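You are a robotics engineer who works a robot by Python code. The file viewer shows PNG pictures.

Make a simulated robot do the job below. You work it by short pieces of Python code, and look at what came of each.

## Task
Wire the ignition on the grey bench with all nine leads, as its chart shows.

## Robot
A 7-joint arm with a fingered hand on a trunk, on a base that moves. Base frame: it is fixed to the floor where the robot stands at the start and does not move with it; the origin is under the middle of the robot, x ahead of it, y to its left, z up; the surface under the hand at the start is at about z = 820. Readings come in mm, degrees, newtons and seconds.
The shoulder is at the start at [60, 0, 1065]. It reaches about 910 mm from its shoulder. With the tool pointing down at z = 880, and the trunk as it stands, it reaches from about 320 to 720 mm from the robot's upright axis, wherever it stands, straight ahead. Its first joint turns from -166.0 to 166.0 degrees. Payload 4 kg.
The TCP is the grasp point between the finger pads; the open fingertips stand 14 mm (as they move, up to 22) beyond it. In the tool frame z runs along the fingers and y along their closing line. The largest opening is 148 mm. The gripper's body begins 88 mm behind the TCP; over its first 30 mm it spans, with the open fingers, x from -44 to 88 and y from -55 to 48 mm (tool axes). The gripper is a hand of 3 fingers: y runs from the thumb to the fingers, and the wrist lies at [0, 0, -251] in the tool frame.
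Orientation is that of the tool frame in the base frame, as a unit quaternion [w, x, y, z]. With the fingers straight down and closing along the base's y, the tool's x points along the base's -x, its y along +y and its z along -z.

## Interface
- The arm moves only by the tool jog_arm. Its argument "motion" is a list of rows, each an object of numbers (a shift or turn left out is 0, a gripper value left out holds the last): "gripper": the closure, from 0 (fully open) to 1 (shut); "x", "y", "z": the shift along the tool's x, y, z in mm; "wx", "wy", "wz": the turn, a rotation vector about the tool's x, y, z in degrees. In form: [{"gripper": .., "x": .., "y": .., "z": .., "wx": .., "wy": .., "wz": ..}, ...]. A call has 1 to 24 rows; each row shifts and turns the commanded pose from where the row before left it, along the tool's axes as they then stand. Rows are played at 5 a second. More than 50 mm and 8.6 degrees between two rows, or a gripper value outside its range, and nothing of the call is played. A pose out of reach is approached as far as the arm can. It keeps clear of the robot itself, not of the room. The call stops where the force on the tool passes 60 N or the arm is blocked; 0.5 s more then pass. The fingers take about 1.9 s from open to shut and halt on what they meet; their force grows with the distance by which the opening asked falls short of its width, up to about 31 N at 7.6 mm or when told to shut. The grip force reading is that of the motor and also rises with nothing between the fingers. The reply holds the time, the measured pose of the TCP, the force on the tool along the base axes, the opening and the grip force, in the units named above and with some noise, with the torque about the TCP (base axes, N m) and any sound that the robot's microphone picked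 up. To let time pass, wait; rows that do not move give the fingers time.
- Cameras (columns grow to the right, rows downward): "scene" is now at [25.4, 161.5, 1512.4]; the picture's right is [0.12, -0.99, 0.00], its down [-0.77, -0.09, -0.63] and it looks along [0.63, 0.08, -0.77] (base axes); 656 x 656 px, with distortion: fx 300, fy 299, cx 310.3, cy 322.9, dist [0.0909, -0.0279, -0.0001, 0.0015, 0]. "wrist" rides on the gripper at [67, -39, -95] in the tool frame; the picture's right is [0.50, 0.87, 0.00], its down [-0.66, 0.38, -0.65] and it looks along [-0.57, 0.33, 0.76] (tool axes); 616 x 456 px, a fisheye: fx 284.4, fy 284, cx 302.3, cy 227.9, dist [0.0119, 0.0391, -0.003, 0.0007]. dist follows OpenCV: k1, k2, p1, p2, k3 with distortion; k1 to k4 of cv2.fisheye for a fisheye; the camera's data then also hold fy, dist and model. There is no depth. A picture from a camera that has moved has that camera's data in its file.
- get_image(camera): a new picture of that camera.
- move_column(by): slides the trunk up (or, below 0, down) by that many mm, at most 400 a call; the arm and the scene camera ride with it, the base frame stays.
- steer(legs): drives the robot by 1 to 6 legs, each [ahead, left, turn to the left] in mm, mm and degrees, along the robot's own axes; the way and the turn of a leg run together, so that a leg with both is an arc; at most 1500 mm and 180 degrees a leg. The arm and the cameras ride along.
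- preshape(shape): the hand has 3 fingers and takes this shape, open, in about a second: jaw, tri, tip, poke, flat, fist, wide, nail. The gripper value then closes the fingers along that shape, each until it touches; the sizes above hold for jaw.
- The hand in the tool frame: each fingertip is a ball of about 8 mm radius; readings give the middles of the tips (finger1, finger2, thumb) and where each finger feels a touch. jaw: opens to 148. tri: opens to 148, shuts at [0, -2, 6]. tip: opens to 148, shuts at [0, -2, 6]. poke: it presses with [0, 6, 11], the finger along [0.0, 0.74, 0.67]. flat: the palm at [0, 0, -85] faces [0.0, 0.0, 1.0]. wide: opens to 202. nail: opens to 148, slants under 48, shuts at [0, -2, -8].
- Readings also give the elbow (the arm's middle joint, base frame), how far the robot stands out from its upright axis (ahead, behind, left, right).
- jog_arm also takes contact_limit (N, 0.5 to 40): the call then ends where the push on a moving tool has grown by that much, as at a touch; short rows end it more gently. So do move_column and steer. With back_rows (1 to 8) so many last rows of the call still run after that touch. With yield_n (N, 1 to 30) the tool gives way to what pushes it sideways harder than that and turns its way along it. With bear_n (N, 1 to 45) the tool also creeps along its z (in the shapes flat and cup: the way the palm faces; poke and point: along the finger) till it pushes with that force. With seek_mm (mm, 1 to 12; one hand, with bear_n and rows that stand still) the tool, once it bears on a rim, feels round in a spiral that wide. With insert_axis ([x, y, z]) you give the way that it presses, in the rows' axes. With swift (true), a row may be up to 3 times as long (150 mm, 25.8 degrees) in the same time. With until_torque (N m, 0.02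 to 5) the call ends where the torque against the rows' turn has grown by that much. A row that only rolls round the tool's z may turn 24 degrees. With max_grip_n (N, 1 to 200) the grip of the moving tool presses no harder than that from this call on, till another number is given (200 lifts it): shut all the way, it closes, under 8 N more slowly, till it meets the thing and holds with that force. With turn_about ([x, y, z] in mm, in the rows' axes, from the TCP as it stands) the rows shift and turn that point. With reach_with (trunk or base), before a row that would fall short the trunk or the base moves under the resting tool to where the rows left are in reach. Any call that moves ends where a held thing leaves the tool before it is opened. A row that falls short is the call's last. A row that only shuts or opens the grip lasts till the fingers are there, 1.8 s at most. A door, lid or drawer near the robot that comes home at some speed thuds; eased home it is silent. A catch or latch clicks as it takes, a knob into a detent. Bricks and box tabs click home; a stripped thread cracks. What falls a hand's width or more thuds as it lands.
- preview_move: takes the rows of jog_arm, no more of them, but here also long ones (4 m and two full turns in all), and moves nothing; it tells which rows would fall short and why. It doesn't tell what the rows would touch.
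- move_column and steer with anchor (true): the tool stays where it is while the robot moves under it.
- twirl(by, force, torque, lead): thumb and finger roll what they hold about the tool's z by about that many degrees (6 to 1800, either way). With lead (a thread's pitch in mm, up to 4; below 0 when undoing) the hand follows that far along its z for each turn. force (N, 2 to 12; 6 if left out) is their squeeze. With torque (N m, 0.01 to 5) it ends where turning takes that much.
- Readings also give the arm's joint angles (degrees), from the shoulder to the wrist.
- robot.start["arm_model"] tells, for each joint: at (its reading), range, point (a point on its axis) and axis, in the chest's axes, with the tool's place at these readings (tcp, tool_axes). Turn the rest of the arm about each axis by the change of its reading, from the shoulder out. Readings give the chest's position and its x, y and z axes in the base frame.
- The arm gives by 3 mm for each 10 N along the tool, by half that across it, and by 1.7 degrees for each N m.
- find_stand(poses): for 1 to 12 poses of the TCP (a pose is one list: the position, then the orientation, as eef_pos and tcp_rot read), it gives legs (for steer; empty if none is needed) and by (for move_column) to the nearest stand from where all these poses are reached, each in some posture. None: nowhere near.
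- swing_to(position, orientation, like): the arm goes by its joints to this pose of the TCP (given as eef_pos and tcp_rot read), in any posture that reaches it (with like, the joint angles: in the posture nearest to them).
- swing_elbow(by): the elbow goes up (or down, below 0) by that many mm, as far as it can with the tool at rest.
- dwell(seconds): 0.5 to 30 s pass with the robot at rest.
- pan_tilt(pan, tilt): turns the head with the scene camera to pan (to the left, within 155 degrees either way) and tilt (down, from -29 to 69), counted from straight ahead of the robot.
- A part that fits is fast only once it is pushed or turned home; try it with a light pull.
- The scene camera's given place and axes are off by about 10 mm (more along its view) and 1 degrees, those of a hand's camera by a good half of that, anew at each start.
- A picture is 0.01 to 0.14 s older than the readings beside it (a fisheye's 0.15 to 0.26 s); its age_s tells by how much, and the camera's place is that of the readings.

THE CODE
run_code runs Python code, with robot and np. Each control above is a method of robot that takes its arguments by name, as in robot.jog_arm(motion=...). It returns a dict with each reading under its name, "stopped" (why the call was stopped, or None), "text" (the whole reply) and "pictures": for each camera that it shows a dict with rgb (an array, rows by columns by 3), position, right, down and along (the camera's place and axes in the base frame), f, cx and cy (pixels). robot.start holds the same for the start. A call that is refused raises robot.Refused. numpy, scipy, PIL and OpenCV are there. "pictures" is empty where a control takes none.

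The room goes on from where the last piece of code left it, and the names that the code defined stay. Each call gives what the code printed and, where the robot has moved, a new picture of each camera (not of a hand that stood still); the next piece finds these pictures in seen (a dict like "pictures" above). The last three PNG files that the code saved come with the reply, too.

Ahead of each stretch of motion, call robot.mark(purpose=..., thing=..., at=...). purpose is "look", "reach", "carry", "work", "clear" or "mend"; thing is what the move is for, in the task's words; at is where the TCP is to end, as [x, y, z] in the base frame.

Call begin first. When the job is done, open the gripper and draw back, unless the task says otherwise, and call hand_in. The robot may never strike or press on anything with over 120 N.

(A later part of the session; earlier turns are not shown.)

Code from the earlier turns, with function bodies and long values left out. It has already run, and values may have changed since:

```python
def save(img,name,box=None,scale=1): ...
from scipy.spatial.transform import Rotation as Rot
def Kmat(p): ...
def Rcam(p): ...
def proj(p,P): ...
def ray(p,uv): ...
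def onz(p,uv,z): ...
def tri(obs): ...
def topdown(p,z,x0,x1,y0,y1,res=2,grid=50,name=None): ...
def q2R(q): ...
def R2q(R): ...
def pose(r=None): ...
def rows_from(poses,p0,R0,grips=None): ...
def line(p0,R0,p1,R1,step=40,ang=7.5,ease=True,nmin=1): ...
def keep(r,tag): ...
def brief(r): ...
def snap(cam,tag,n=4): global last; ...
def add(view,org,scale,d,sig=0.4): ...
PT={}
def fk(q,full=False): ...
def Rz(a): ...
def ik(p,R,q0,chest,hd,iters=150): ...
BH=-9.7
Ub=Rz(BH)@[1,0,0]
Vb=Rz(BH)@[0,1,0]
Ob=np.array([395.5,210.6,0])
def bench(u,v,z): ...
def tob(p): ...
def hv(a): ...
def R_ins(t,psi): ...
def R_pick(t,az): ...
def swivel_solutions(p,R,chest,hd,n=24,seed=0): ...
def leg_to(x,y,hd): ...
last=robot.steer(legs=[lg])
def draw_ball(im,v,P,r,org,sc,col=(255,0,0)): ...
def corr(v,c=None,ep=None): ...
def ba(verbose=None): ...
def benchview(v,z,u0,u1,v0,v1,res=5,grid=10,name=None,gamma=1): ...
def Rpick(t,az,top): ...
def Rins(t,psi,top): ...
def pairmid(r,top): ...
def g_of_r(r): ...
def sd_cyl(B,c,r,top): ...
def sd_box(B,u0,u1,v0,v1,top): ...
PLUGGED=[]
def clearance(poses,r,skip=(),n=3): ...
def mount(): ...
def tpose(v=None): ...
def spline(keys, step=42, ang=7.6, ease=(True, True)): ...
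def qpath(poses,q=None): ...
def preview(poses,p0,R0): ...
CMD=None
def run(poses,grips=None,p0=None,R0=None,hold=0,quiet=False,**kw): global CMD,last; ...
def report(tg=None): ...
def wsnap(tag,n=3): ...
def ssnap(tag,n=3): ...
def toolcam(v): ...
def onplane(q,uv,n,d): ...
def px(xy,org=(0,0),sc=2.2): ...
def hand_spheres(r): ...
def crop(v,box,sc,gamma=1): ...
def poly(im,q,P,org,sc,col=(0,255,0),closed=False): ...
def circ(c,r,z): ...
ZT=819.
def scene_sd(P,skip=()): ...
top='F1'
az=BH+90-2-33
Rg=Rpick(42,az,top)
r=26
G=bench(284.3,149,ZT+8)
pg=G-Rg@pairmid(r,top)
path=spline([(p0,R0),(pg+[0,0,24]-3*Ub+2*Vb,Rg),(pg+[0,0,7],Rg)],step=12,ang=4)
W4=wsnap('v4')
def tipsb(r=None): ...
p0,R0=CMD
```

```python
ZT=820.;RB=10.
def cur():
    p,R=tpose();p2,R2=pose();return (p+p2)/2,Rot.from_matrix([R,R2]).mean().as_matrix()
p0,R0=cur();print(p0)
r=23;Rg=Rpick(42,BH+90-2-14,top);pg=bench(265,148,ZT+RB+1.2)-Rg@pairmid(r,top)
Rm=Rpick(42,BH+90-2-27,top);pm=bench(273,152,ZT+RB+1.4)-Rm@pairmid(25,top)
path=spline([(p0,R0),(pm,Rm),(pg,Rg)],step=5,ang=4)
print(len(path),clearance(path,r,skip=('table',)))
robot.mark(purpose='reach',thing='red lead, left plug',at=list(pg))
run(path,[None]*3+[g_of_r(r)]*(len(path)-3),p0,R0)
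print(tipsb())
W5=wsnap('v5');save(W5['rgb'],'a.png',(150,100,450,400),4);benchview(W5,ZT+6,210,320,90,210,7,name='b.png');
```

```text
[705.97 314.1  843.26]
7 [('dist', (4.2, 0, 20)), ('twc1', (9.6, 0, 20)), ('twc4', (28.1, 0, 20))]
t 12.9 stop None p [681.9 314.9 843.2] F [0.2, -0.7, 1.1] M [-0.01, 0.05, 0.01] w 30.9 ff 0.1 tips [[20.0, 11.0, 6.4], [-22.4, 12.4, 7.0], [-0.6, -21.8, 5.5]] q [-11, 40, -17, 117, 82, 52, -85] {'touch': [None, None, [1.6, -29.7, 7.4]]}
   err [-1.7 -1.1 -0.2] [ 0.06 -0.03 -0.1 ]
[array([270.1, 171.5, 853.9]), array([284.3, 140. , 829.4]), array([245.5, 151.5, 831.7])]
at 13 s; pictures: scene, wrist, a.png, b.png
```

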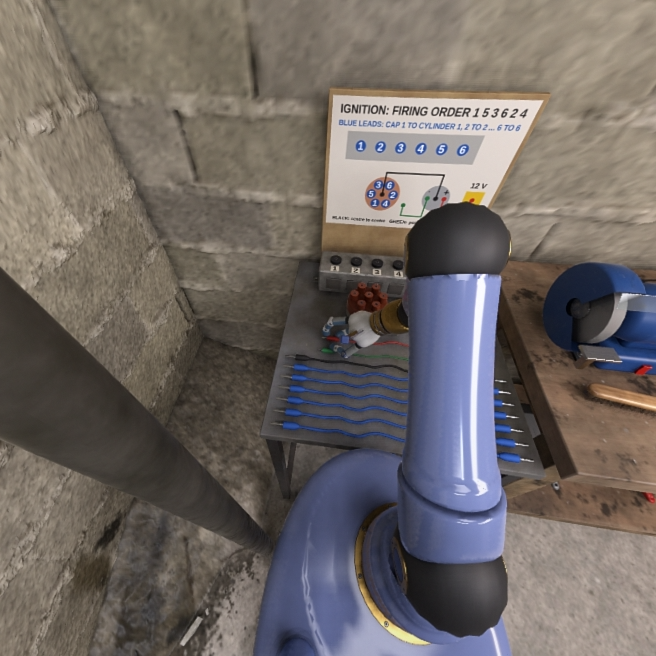

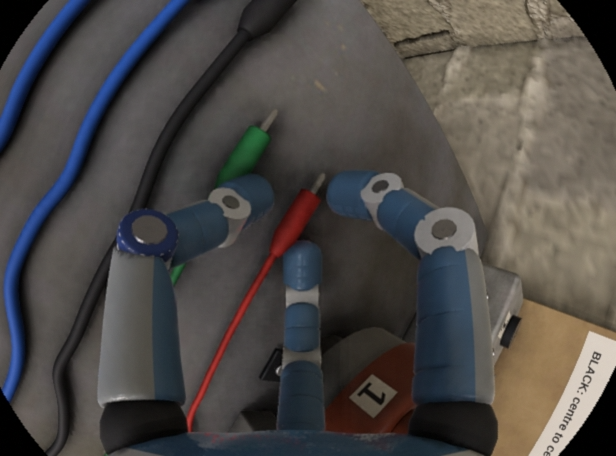

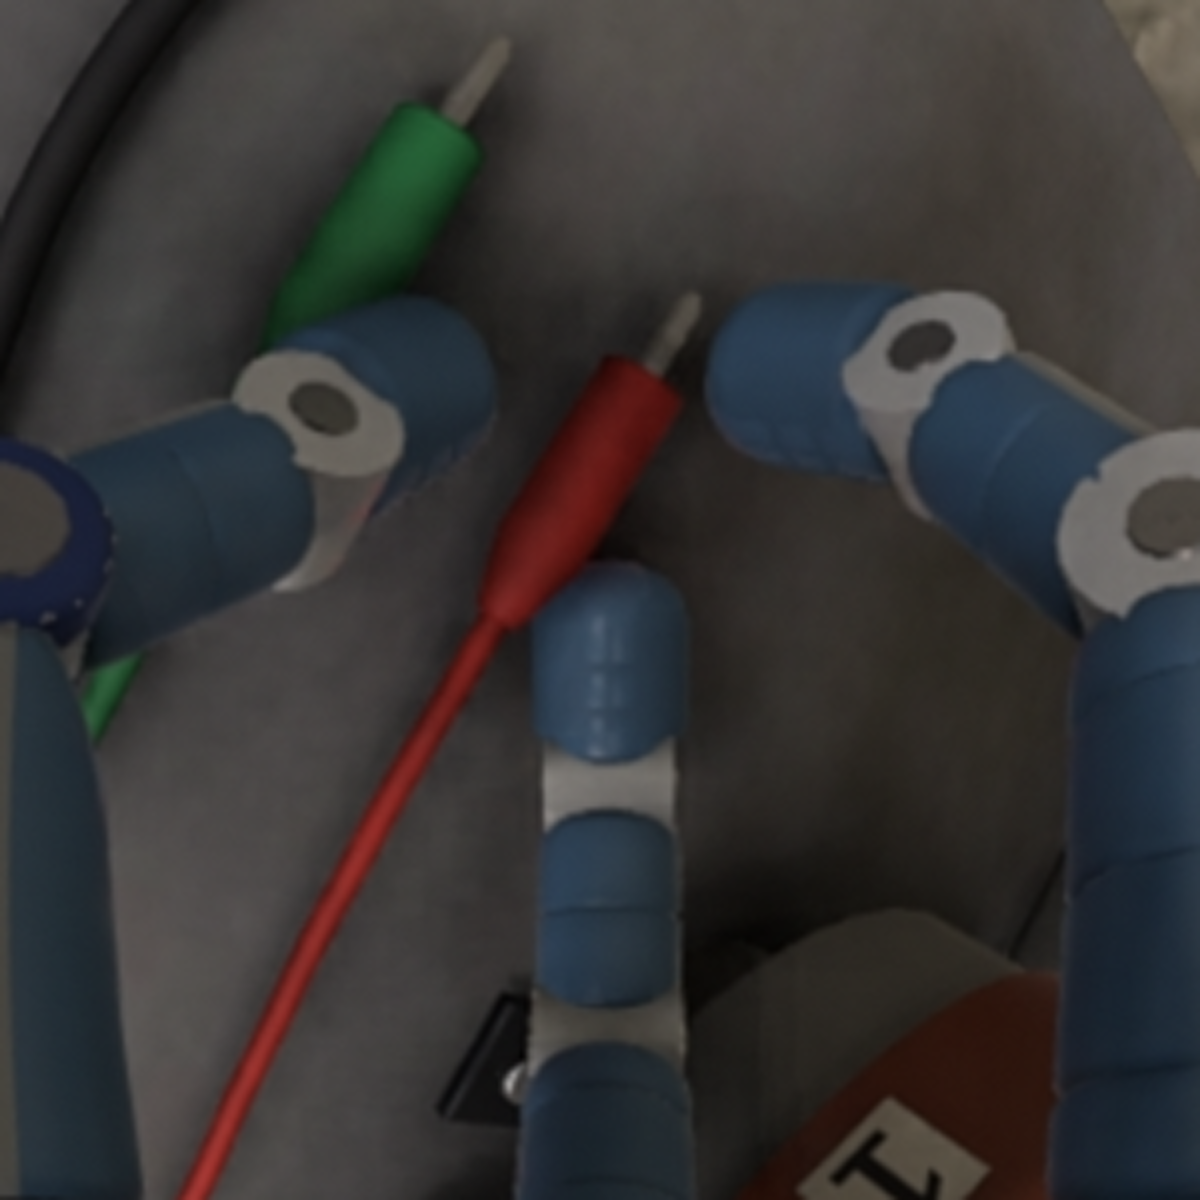

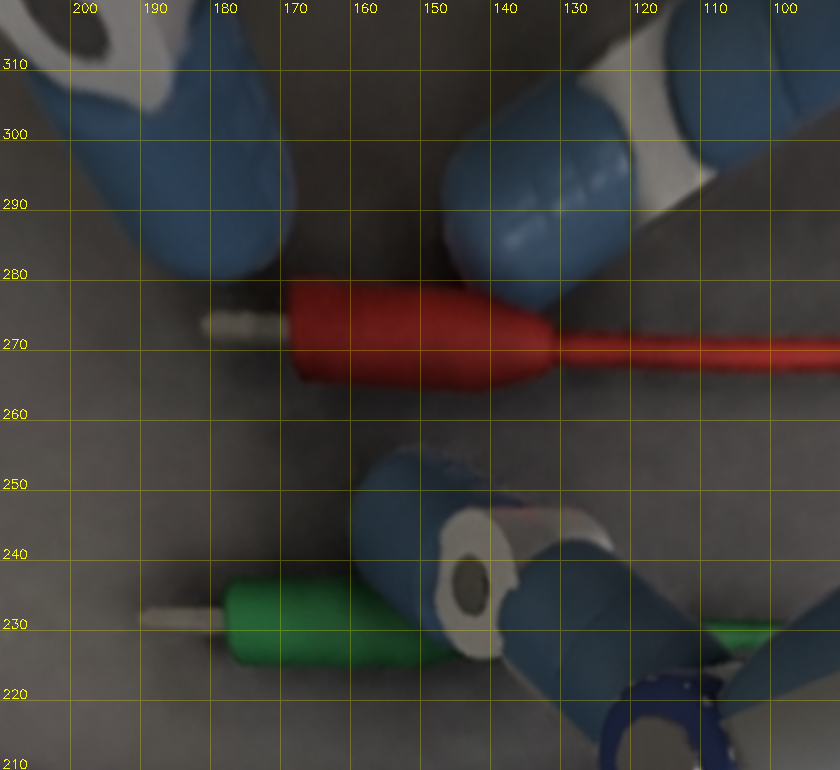

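```python
p0,R0=CMD
Rg=Rpick(42,BH+90-10,top)
def gp(u,v,r,R,dz=0): return bench(u,v,ZT+RB+dz)-R@pairmid(r,top)
Rm=Rpick(42,BH+90-13,top)
path=[(gp(267,147.5,21,Rm,1.2),Rm),(gp(269,147,19,Rg,0.9),Rg),(gp(269.5,147,17,Rg,0.5),Rg),(gp(269.5,147,16.5,Rg,0.2),Rg)]
print(clearance(path,19,skip=('table',)))
run(path,[g_of_r(21),g_of_r(19),g_of_r(17),g_of_r(14.5)],hold=2,max_grip_n=20)
print(tipsb())
W6=wsnap('v6');save(W6['rgb'],'a.png',(150,100,450,400),4);benchview(W6,ZT+6,210,320,90,210,7,name='b.png');
```

```text
[('dist', (-2.4, 3, 20)), ('twc1', (1.5, 3, 20)), ('twc4', (16.8, 3, 24))]
t 15.3 stop None p [684.9 312.3 841.7] F [0.5, 0.6, 0.0] M [-0.01, -0.02, -0.04] w 13.8 ff 3.3 tips [[4.9, 2.5, 1.6], [-6.6, 5.8, 3.4], [0.0, -10.9, 3.9]] q [-10, 42, -17, 112, 76, 55, -85] {'mean force': [0.24, 0.1, -0.23]}
   err [-1.8  0.2  1.5] [ 0.02 -0.25 -0.15]
[array([268.7, 154.1, 844.2]), array([276.3, 147.7, 837.3]), array([258.6, 149.2, 835.1])]
at 15 s; pictures: scene, wrist, a.png, b.png
```

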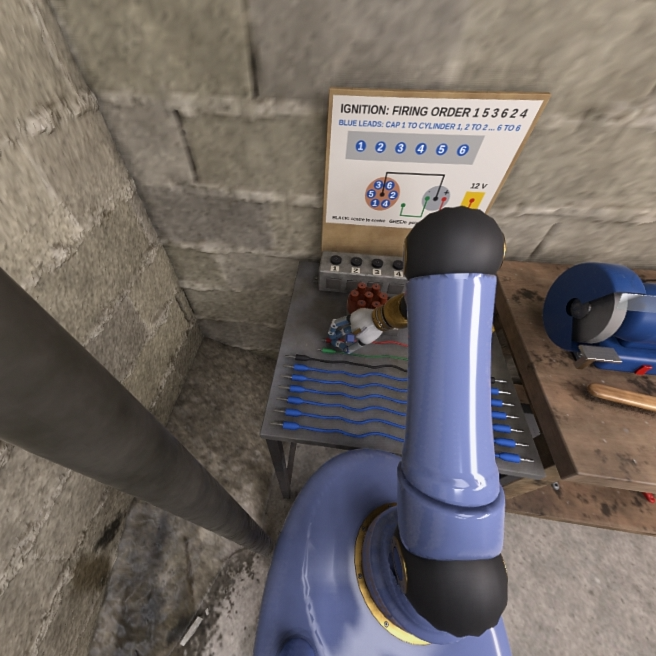

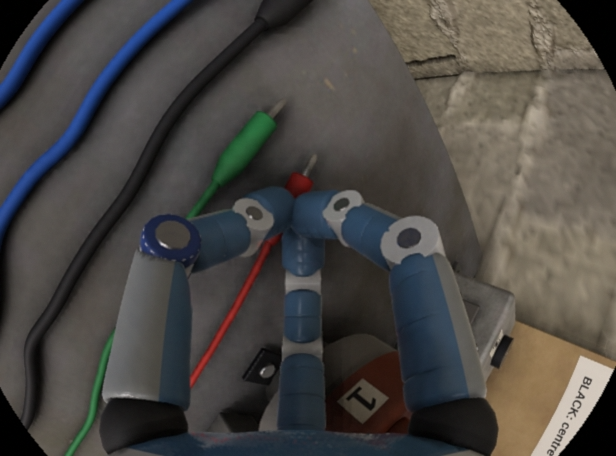

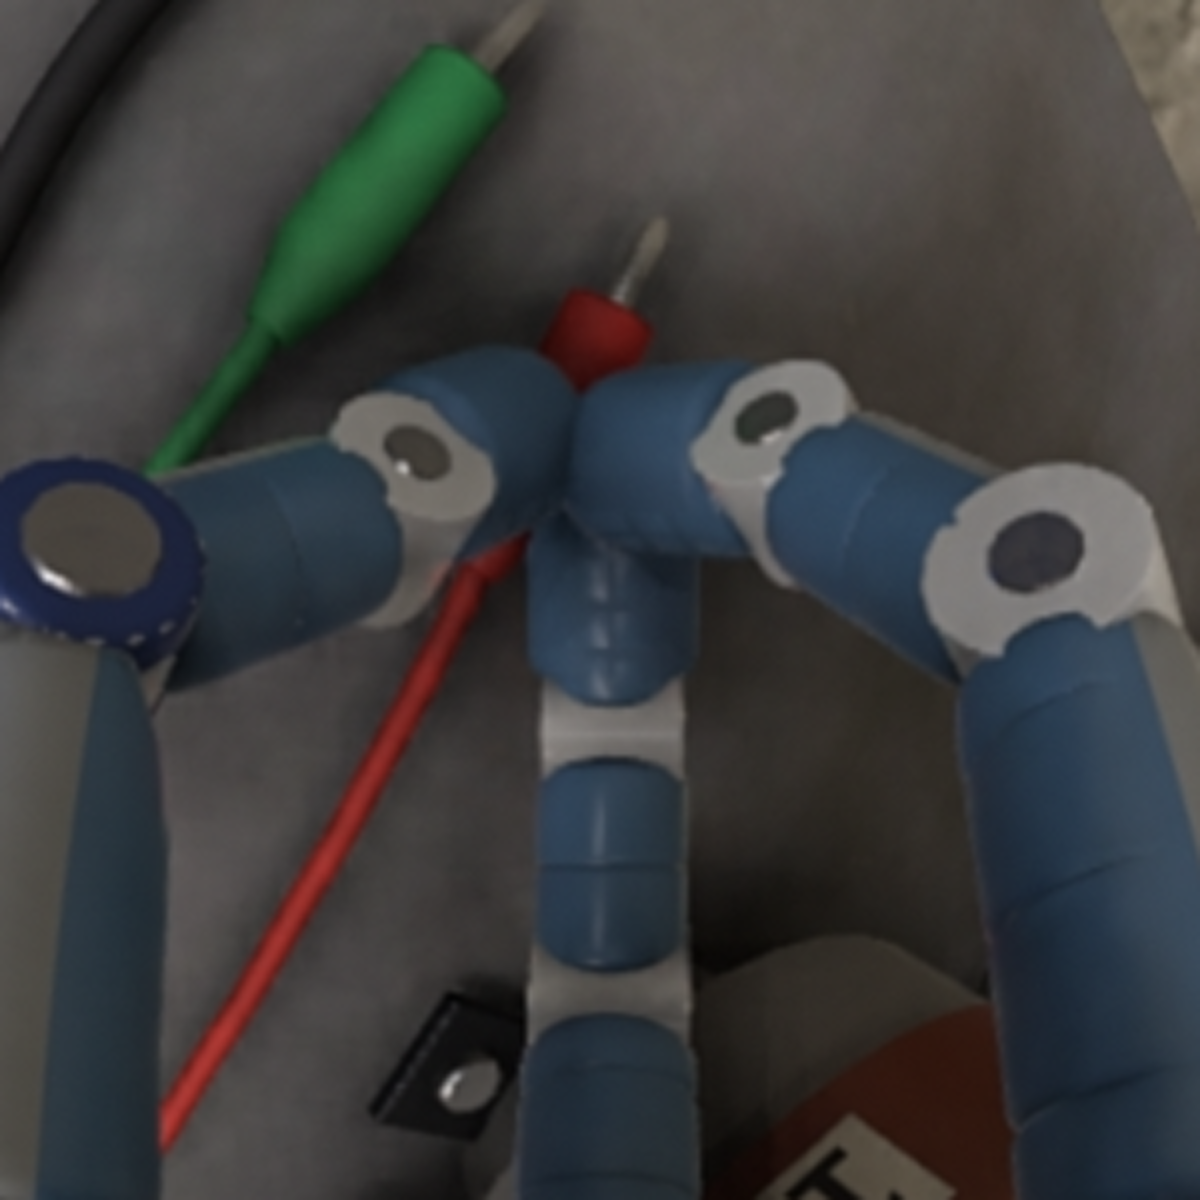

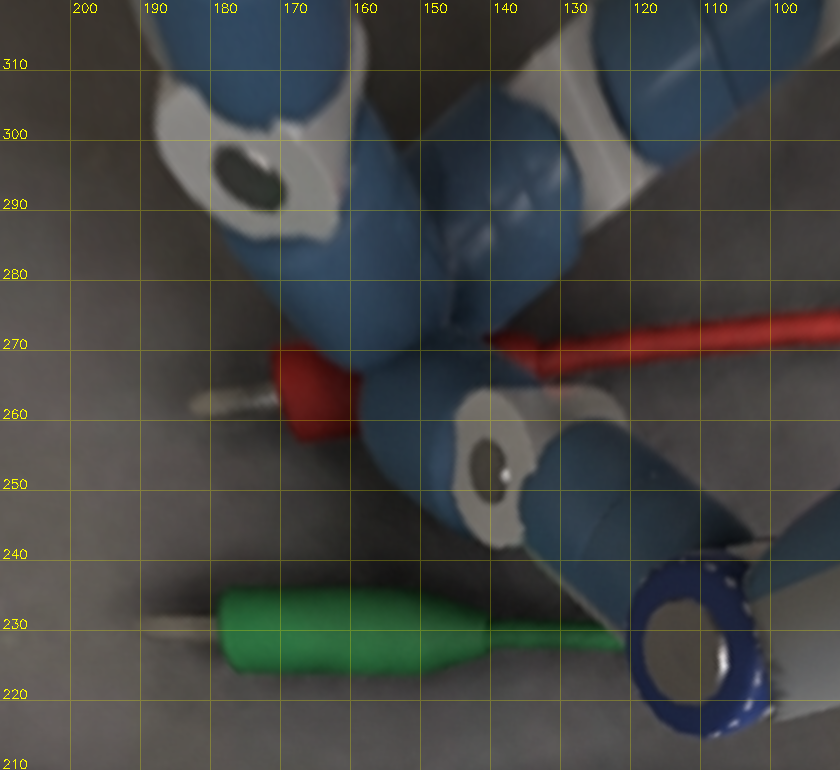

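```python
robot.mark(purpose='mend',thing='red lead, left plug',at=list(CMD[0]+35*Vb))
p0,R0=CMD
run([(p0-[0,0,1.0*(i+1)],R0) for i in range(6)],contact_limit=2.0)
print(tipsb(),last.get('touch'))
```

```text
t 16.4 stop stopped in row 3: the force on the tool changed by as much as was asked; the commanded pose now lies on the row's line, as far along as the tool got p [686.4 310.9 839.1] F [1.1, 0.2, 1.9] M [0.0, -0.04, 0.03] w 11.3 ff 2.1 tips [[7.5, 5.0, 3.9], [-7.8, 6.0, 3.9], [-0.5, -11.8, 5.7]] q [-10, 42, -17, 112, 76, 55, -85] {'touch': [None, [-10.1, 0.6, 7.7], [-3.8, -7.9, 9.4]], 'stopped in row 3': "the force on the tool changed by as much as was asked; the commanded pose now lies on the row's line, as far along as the tool got"}
   err [-0.2 -1.1  4.9] [ 0.06 -0.28 -0.08]
[array([272. , 157. , 842.3]), array([278.8, 146.2, 833.7]), array([259.9, 148.8, 830.6])] [None, [-10.1, 0.6, 7.7], [-3.8, -7.9, 9.4]]
at 16 s; pictures: scene, wrist
```

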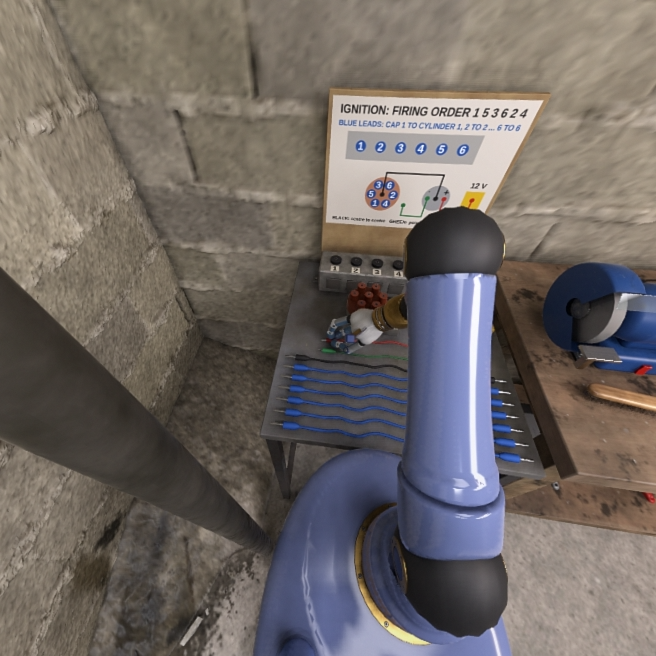

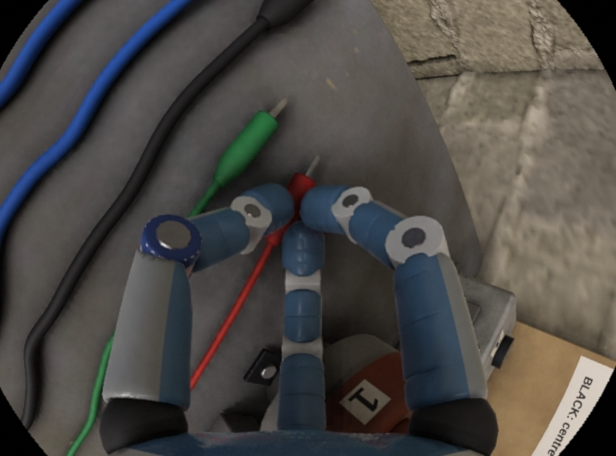

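```python
p0,R0=cur()
R1=Rz(12)@R0
path=spline([(p0,R0),(p0+10*Vb-[0,0,1.2],R0),(p0+36*Vb+3*Ub-[0,0,1.2],R1)],step=9,ang=4)
run(path,None,p0,R0)
print(tipsb())
W7=wsnap('v7');save(W7['rgb'],'a.png',(150,100,450,400),4);benchview(W7,ZT+6,210,320,120,240,7,name='b.png');
```

```text
t 18.0 stop None p [693.4 346.2 838.4] F [-2.3, -1.0, 2.3] M [-0.04, -0.01, -0.03] w 11.6 ff 0.2 tips [[8.7, 4.7, 4.5], [-9.7, 5.5, 5.6], [0.1, -13.8, 5.0]] q [-13, 45, -16, 104, 68, 59, -82] {'touch': [None, [-10.1, 0.0, 7.9], [-5.2, -10.0, 7.8]]}
   err [-1.5 -0.  -0.3] [-0.37  0.14  0.09]
[array([270.1, 194.2, 841.6]), array([280.4, 183.7, 830.5]), array([258.9, 181.7, 830.1])]
at 18 s; pictures: scene, wrist, a.png, b.png
```

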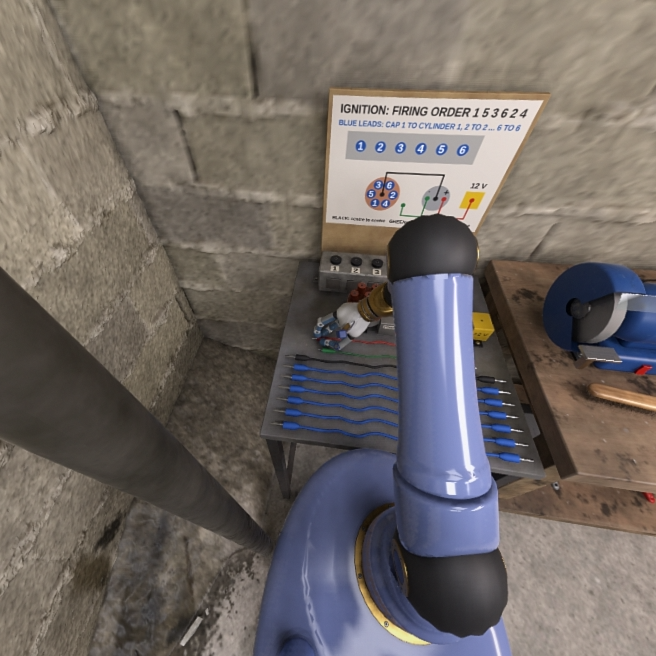

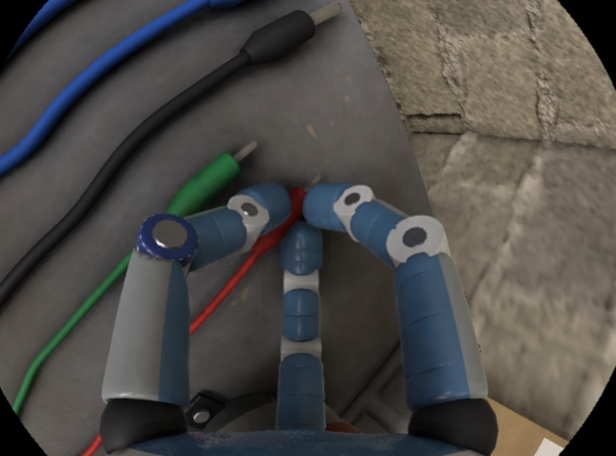

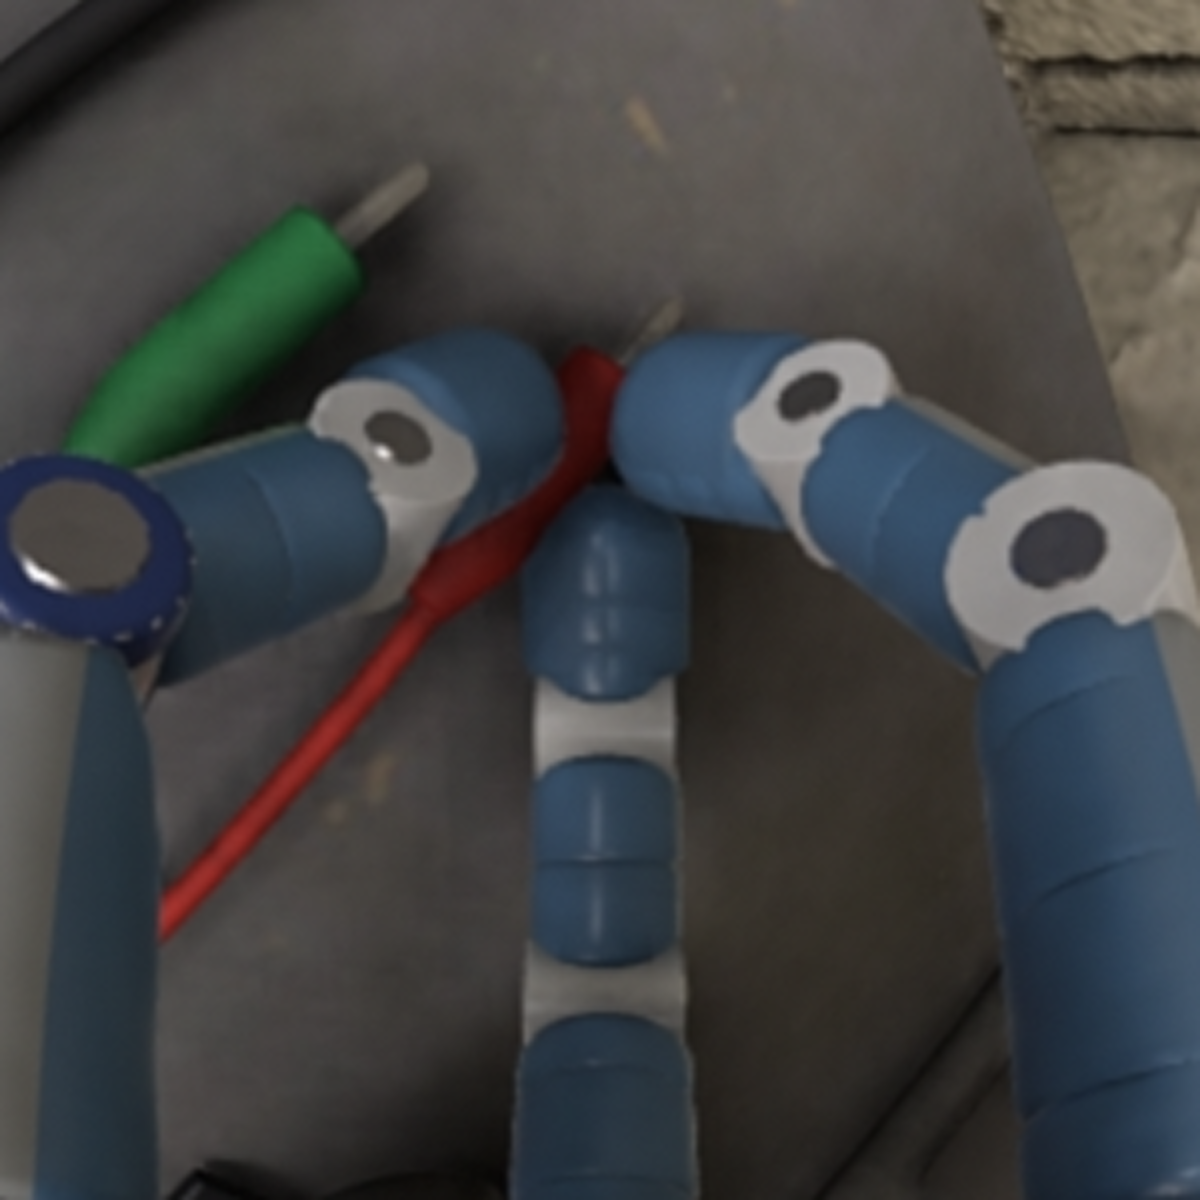

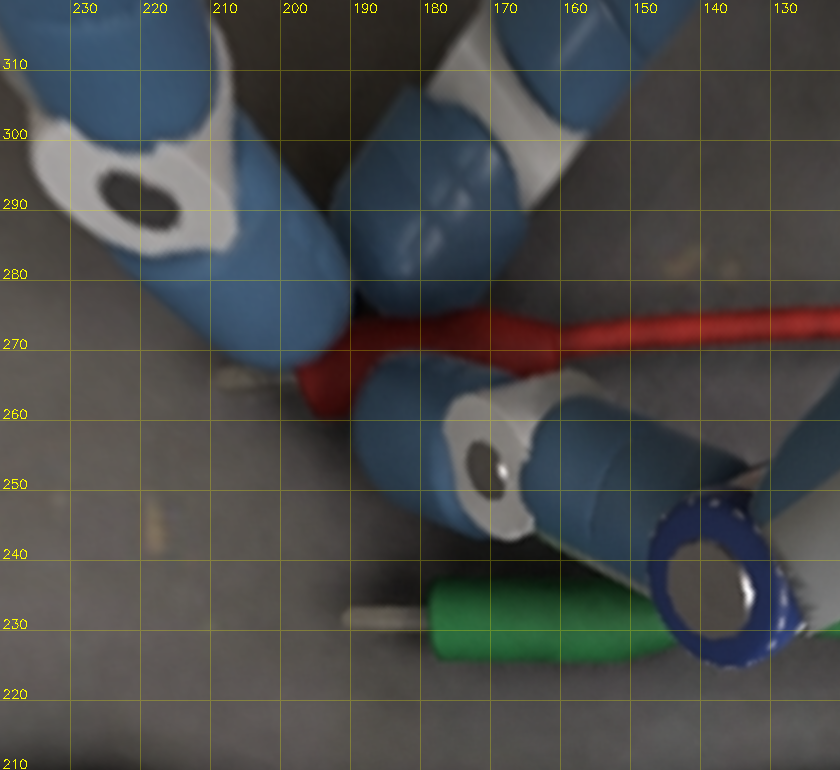

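```python
Rg=Rpick(42,BH+90+7,top);r=18
p0,R0=CMD
def gp(u,v,r,R,dz=0): return bench(u,v,ZT+RB+dz)-R@pairmid(r,top)
run([(p0+[0,0,1.5],R0),(p0+[0,0,3],R0),(gp(269.5,178,r,Rg,2.5),Rg),(gp(270,175,r,Rg,2.0),Rg)],[g_of_r(r)]*4)
print(tipsb())
p0,R0=CMD
run([(p0-[0,0,1.0*(i+1)],R0) for i in range(8)],contact_limit=4.0)
print(tipsb(),cur()[0])
W8=wsnap('v8');save(W8['rgb'],'a.png',(150,100,450,400),4);benchview(W8,ZT+6,210,320,120,240,7,name='b.png');
```

```text
t 19.2 stop None p [689.9 342.2 843.8] F [-2.1, 3.3, 0.9] M [-0.24, -0.18, -0.08] w 18.9 ff 0.1 tips [[15.6, 8.7, 5.9], [-15.2, 8.5, 6.0], [0.2, -18.4, 5.6]] q [-12, 46, -16, 101, 64, 62, -83] {}
   err [-1.3  1.9  1.3] [-0.54 -0.44 -0.05]
[array([265.6, 196.5, 851.2]), array([283.3, 178.5, 833.5]), array([252.6, 174.4, 833.5])]
t 20.6 stop stopped in row 5: the force on the tool changed by as much as was asked; the commanded pose now lies on the row's line, as far along as the tool got p [690.6 341.7 841.8] F [-0.9, 2.3, 2.1] M [-0.3, -0.14, -0.07] w 18.5 ff 0.0 tips [[15.6, 8.7, 5.9], [-15.2, 8.5, 6.0], [0.2, -18.4, 5.6]] q [-12, 46, -16, 101, 64, 62, -83] {'stopped in row 5': "the force on the tool changed by as much as was asked; the commanded pose now lies on the row's line, as far along as the tool got"}
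   err [-0.7  1.4  7.3] [-0.78 -0.57 -0.12]
[array([266.4, 196.1, 849.2]), array([284.1, 178. , 831.6]), array([253.3, 174. , 831.5])] [690.29 341.65 842.57]
at 21 s; pictures: scene, wrist, a.png, b.png
```

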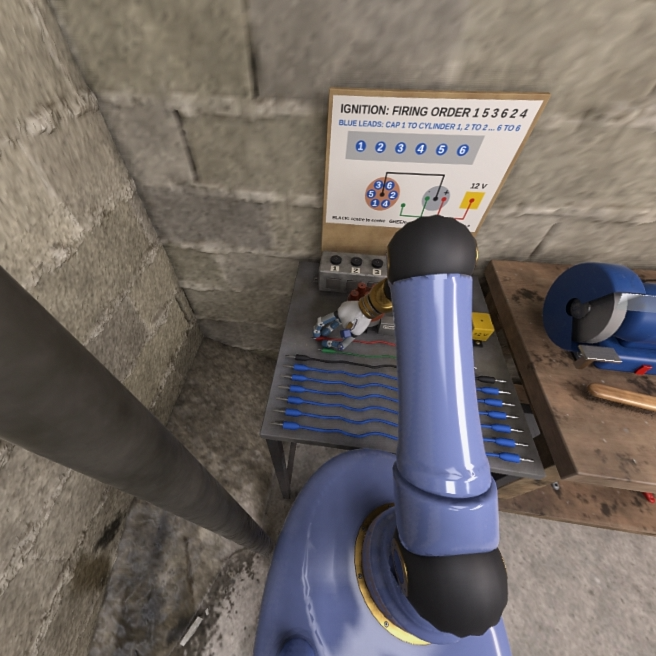

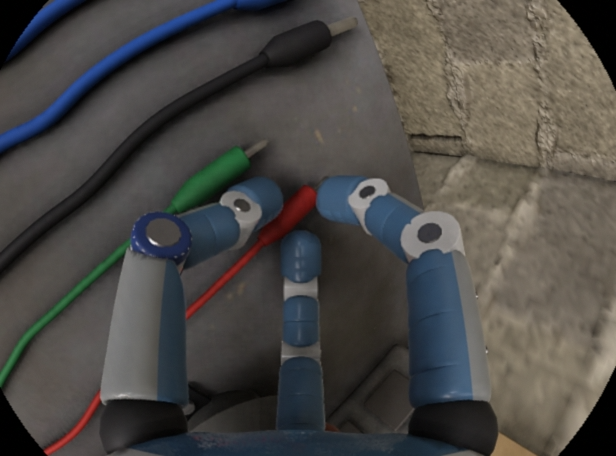

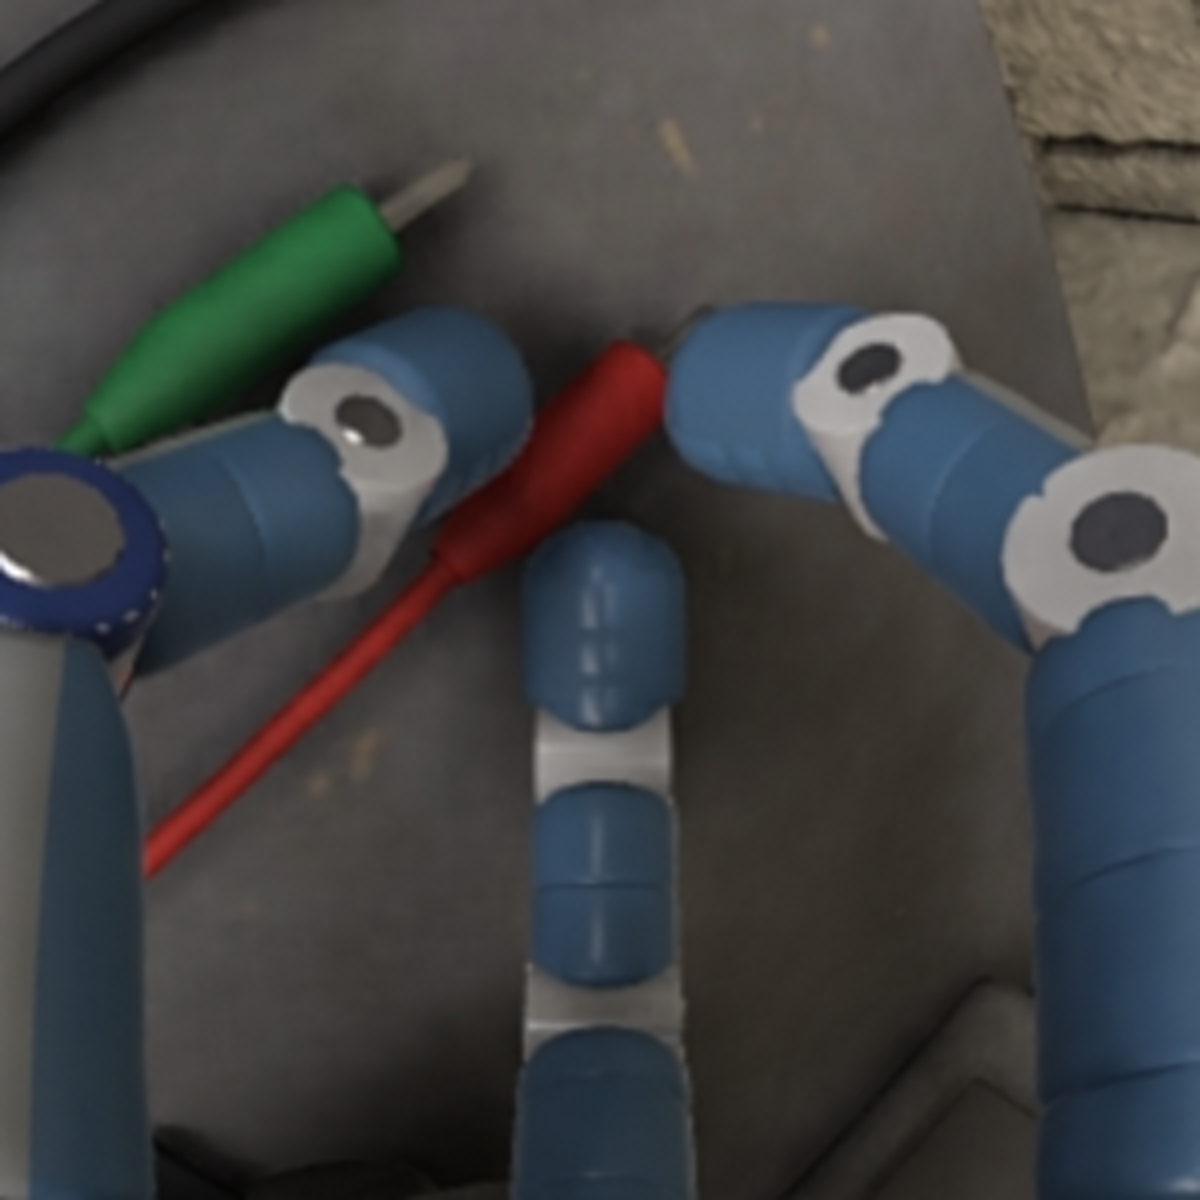

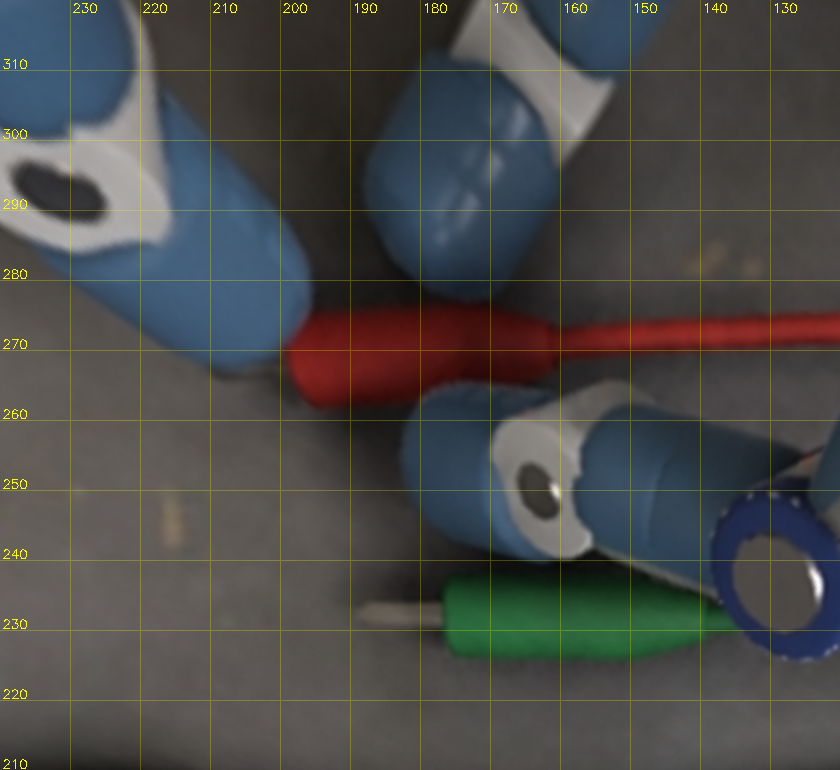

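```python
p0,R0=cur();print(clearance([(p0,R0)],18,skip=('table',)))
Rg=Rpick(42,BH+90-3,top);r=18
path=[(gp(269,176,r,Rpick(42,BH+90+2,top),1.5),Rpick(42,BH+90+2,top)),(gp(269,175.5,r,Rg,1.5),Rg)]
print(clearance(path[-1:],18,skip=('table',)))
run(path,None,p0,R0)
p0,R0=CMD
run([(p0-[0,0,1.0*(i+1)],R0) for i in range(10)],contact_limit=4.0)
print(tipsb(),cur()[0])
W9=wsnap('v9');save(W9['rgb'],'a.png',(150,100,450,400),4);benchview(W9,ZT+6,210,320,120,240,7,name='b.png');
```

```text
[('twc1', (-4.5, 0, 24)), ('dist', (-0.2, 0, 23)), ('twc4', (9.7, 0, 25))]
[('dist', (5.0, 0, 23)), ('twc1', (6.3, 0, 24)), ('twc4', (18.3, 0, 25))]
t 21.5 stop None p [691.5 340.  842. ] F [-0.3, 0.4, 0.5] M [0.02, 0.03, 0.01] w 18.5 ff 0.1 tips [[15.6, 8.7, 5.9], [-15.2, 8.5, 6.0], [0.2, -18.4, 5.6]] q [-11, 44, -15, 106, 70, 58, -81] {}
   err [ 0.7 -0.9 -0. ] [0.62 0.77 0.14]
t 23.0 stop stopped in row 5: the force on the tool changed by as much as was asked; the commanded pose now lies on the row's line, as far along as the tool got p [692.  339.3 839.7] F [0.6, -0.2, 2.6] M [0.01, -0.02, 0.02] w 19.8 ff 0.0 tips [[15.6, 8.7, 5.9], [-15.2, 8.5, 6.0], [0.4, -16.9, 5.4]] q [-11, 44, -15, 106, 71, 58, -82] {'touch': [None, None, [-5.6, -18.5, 15.3]], 'stopped in row 5': "the force on the tool changed by as much as was asked; the commanded pose now lies on the row's line, as far along as the tool got"}
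   err [ 1.2 -1.5  7.7] [0.74 0.77 0.29]
[array([271.3, 194. , 847.4]), array([285.3, 173.7, 829. ]), array([255.5, 175.2, 830.5])] [691.62 340.12 839.36]
at 23 s; pictures: scene, wrist, a.png, b.png
```

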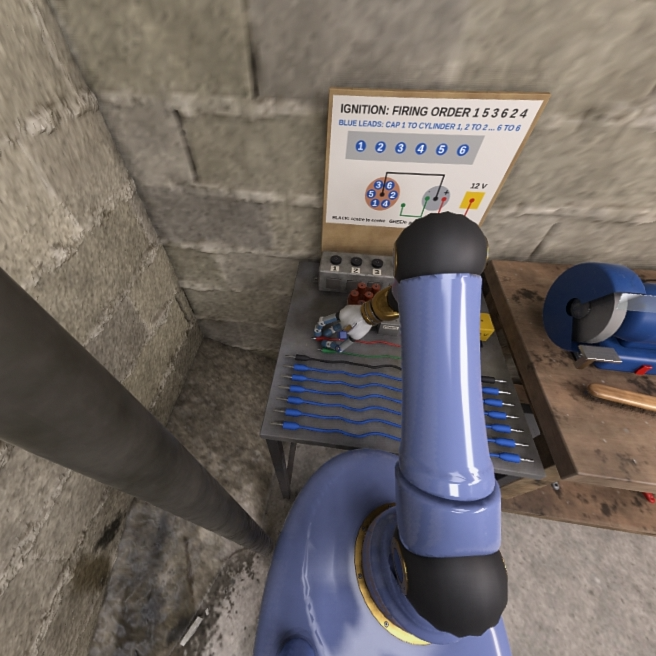

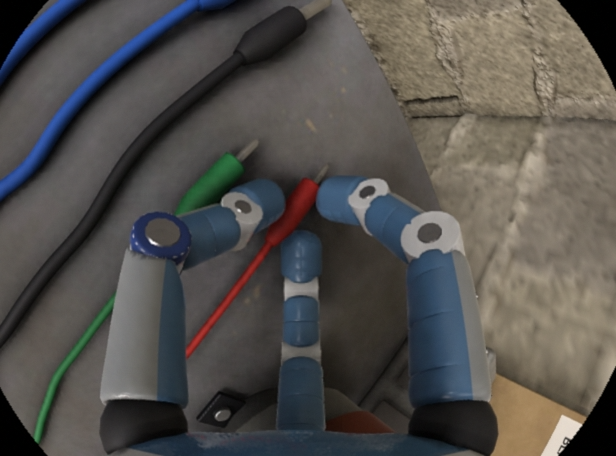

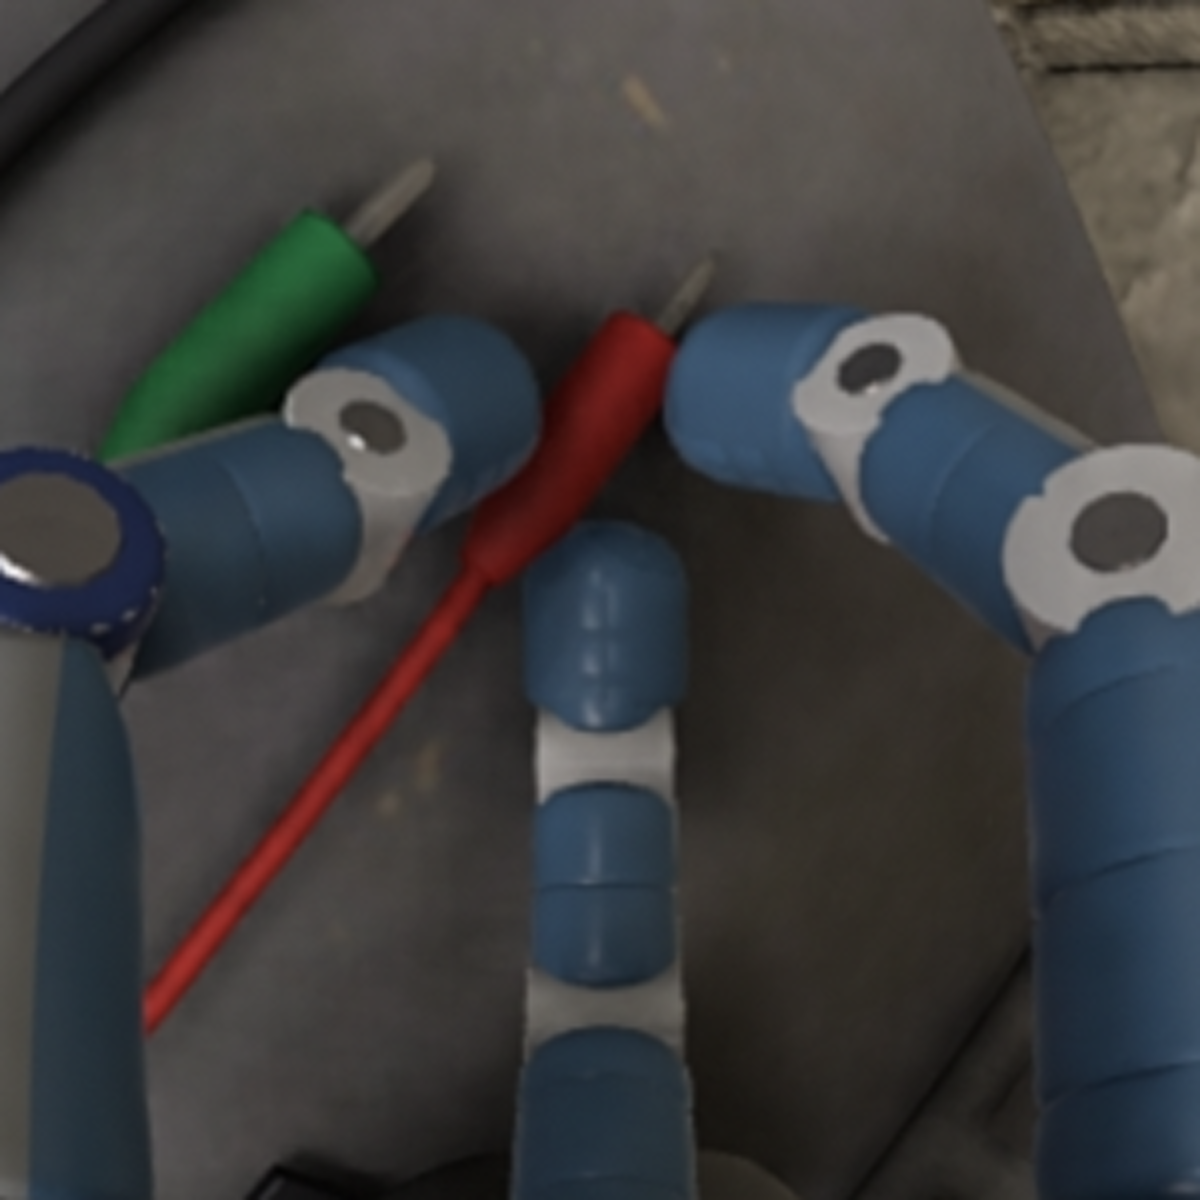

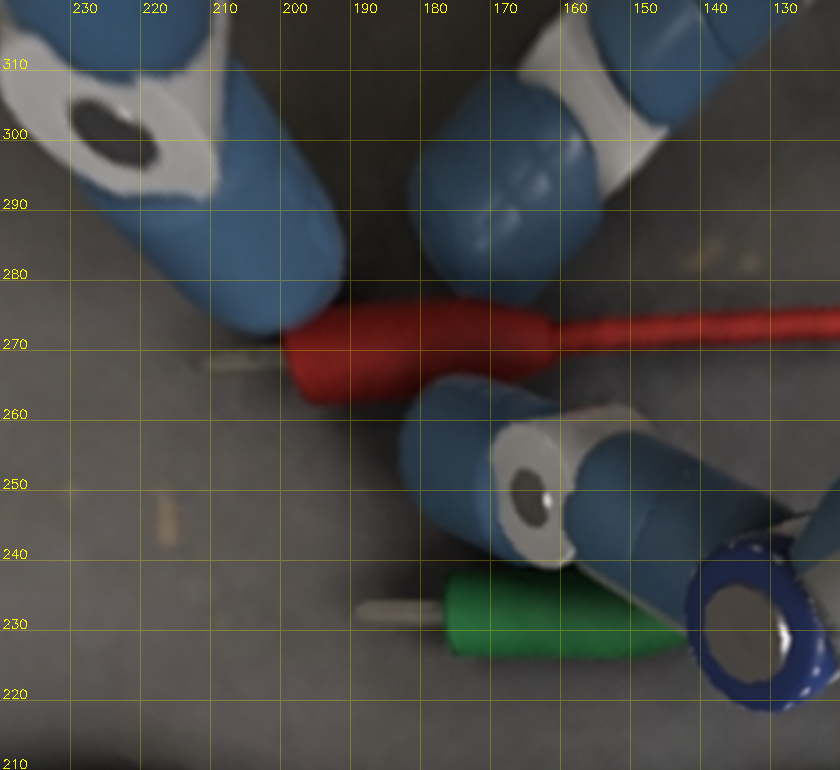

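```python
p0,R0=cur()
ax=-(R0@np.array([.866,.5,0]));ax[2]=0;ax/=np.linalg.norm(ax)     # along the plug, toward the cable
Gm=p0+R0@pairmid(17.5,top)
def roll(R,deg): return Rot.from_rotvec(ax*np.radians(deg)).as_matrix()@R
for d in (3,-3):
    R=roll(R0,d);p=Gm-R@pairmid(17.5,top);print(d,[tob(p+R@np.array(t)).round(1) for t in last['fingertips']],clearance([(p-[0,0,3],R)],16,skip=('table',),n=1))
```

```text
3 [array([269.7, 194.8, 847. ]), array([284.7, 174.4, 829.4]), array([254.9, 176. , 829.3])] [('dist', (5.7, 0, 23))]
-3 [array([271.6, 194.7, 847.1]), array([284.6, 174.4, 827.8]), array([255. , 176. , 830.9])] [('twc1', (-1.9, 0, 24))]
at 23 s; pictures: none, as the robot has not moved
```

```python
robot.mark(purpose='reach',thing='red lead, left plug',at=list(p0-[0,0,2.5]))
d=Vb*1.0
run([(p0+d*.5-[0,0,1.2],R0),(p0+d-[0,0,2.2],R0),(p0+d-[0,0,2.8],R0)],[None,g_of_r(14.5),None],p0,R0,hold=3,max_grip_n=6)
print(tipsb(),cur()[0])
W10=wsnap('v10');save(W10['rgb'],'a.png',(150,100,450,400),4);benchview(W10,ZT+6,210,320,120,240,7,name='b.png');
```

```text
t 24.3 stop None p [690.8 339.7 837.9] F [-1.0, 0.2, 4.5] M [0.0, 0.06, 0.03] w 15.6 ff 6.2 tips [[6.1, 3.4, 1.8], [-9.1, 7.5, 4.4], [0.2, -12.9, 3.9]] q [-11, 45, -15, 106, 71, 58, -82] {'mean force': [-1.33, -0.67, 4.38], 'touch': [[5.0, 1.0, 10.8], [-8.3, 1.3, 5.0], [-4.2, -10.7, 9.4]]}
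   err [-1.  -1.4  1.4] [-0.09  0.06 -0.15]
[array([269.6, 183.4, 841.3]), array([280.2, 176.4, 831.7]), array([257.8, 175.6, 831. ])] [691.15 340.52 837.77]
at 24 s; pictures: scene, wrist, a.png, b.png
```

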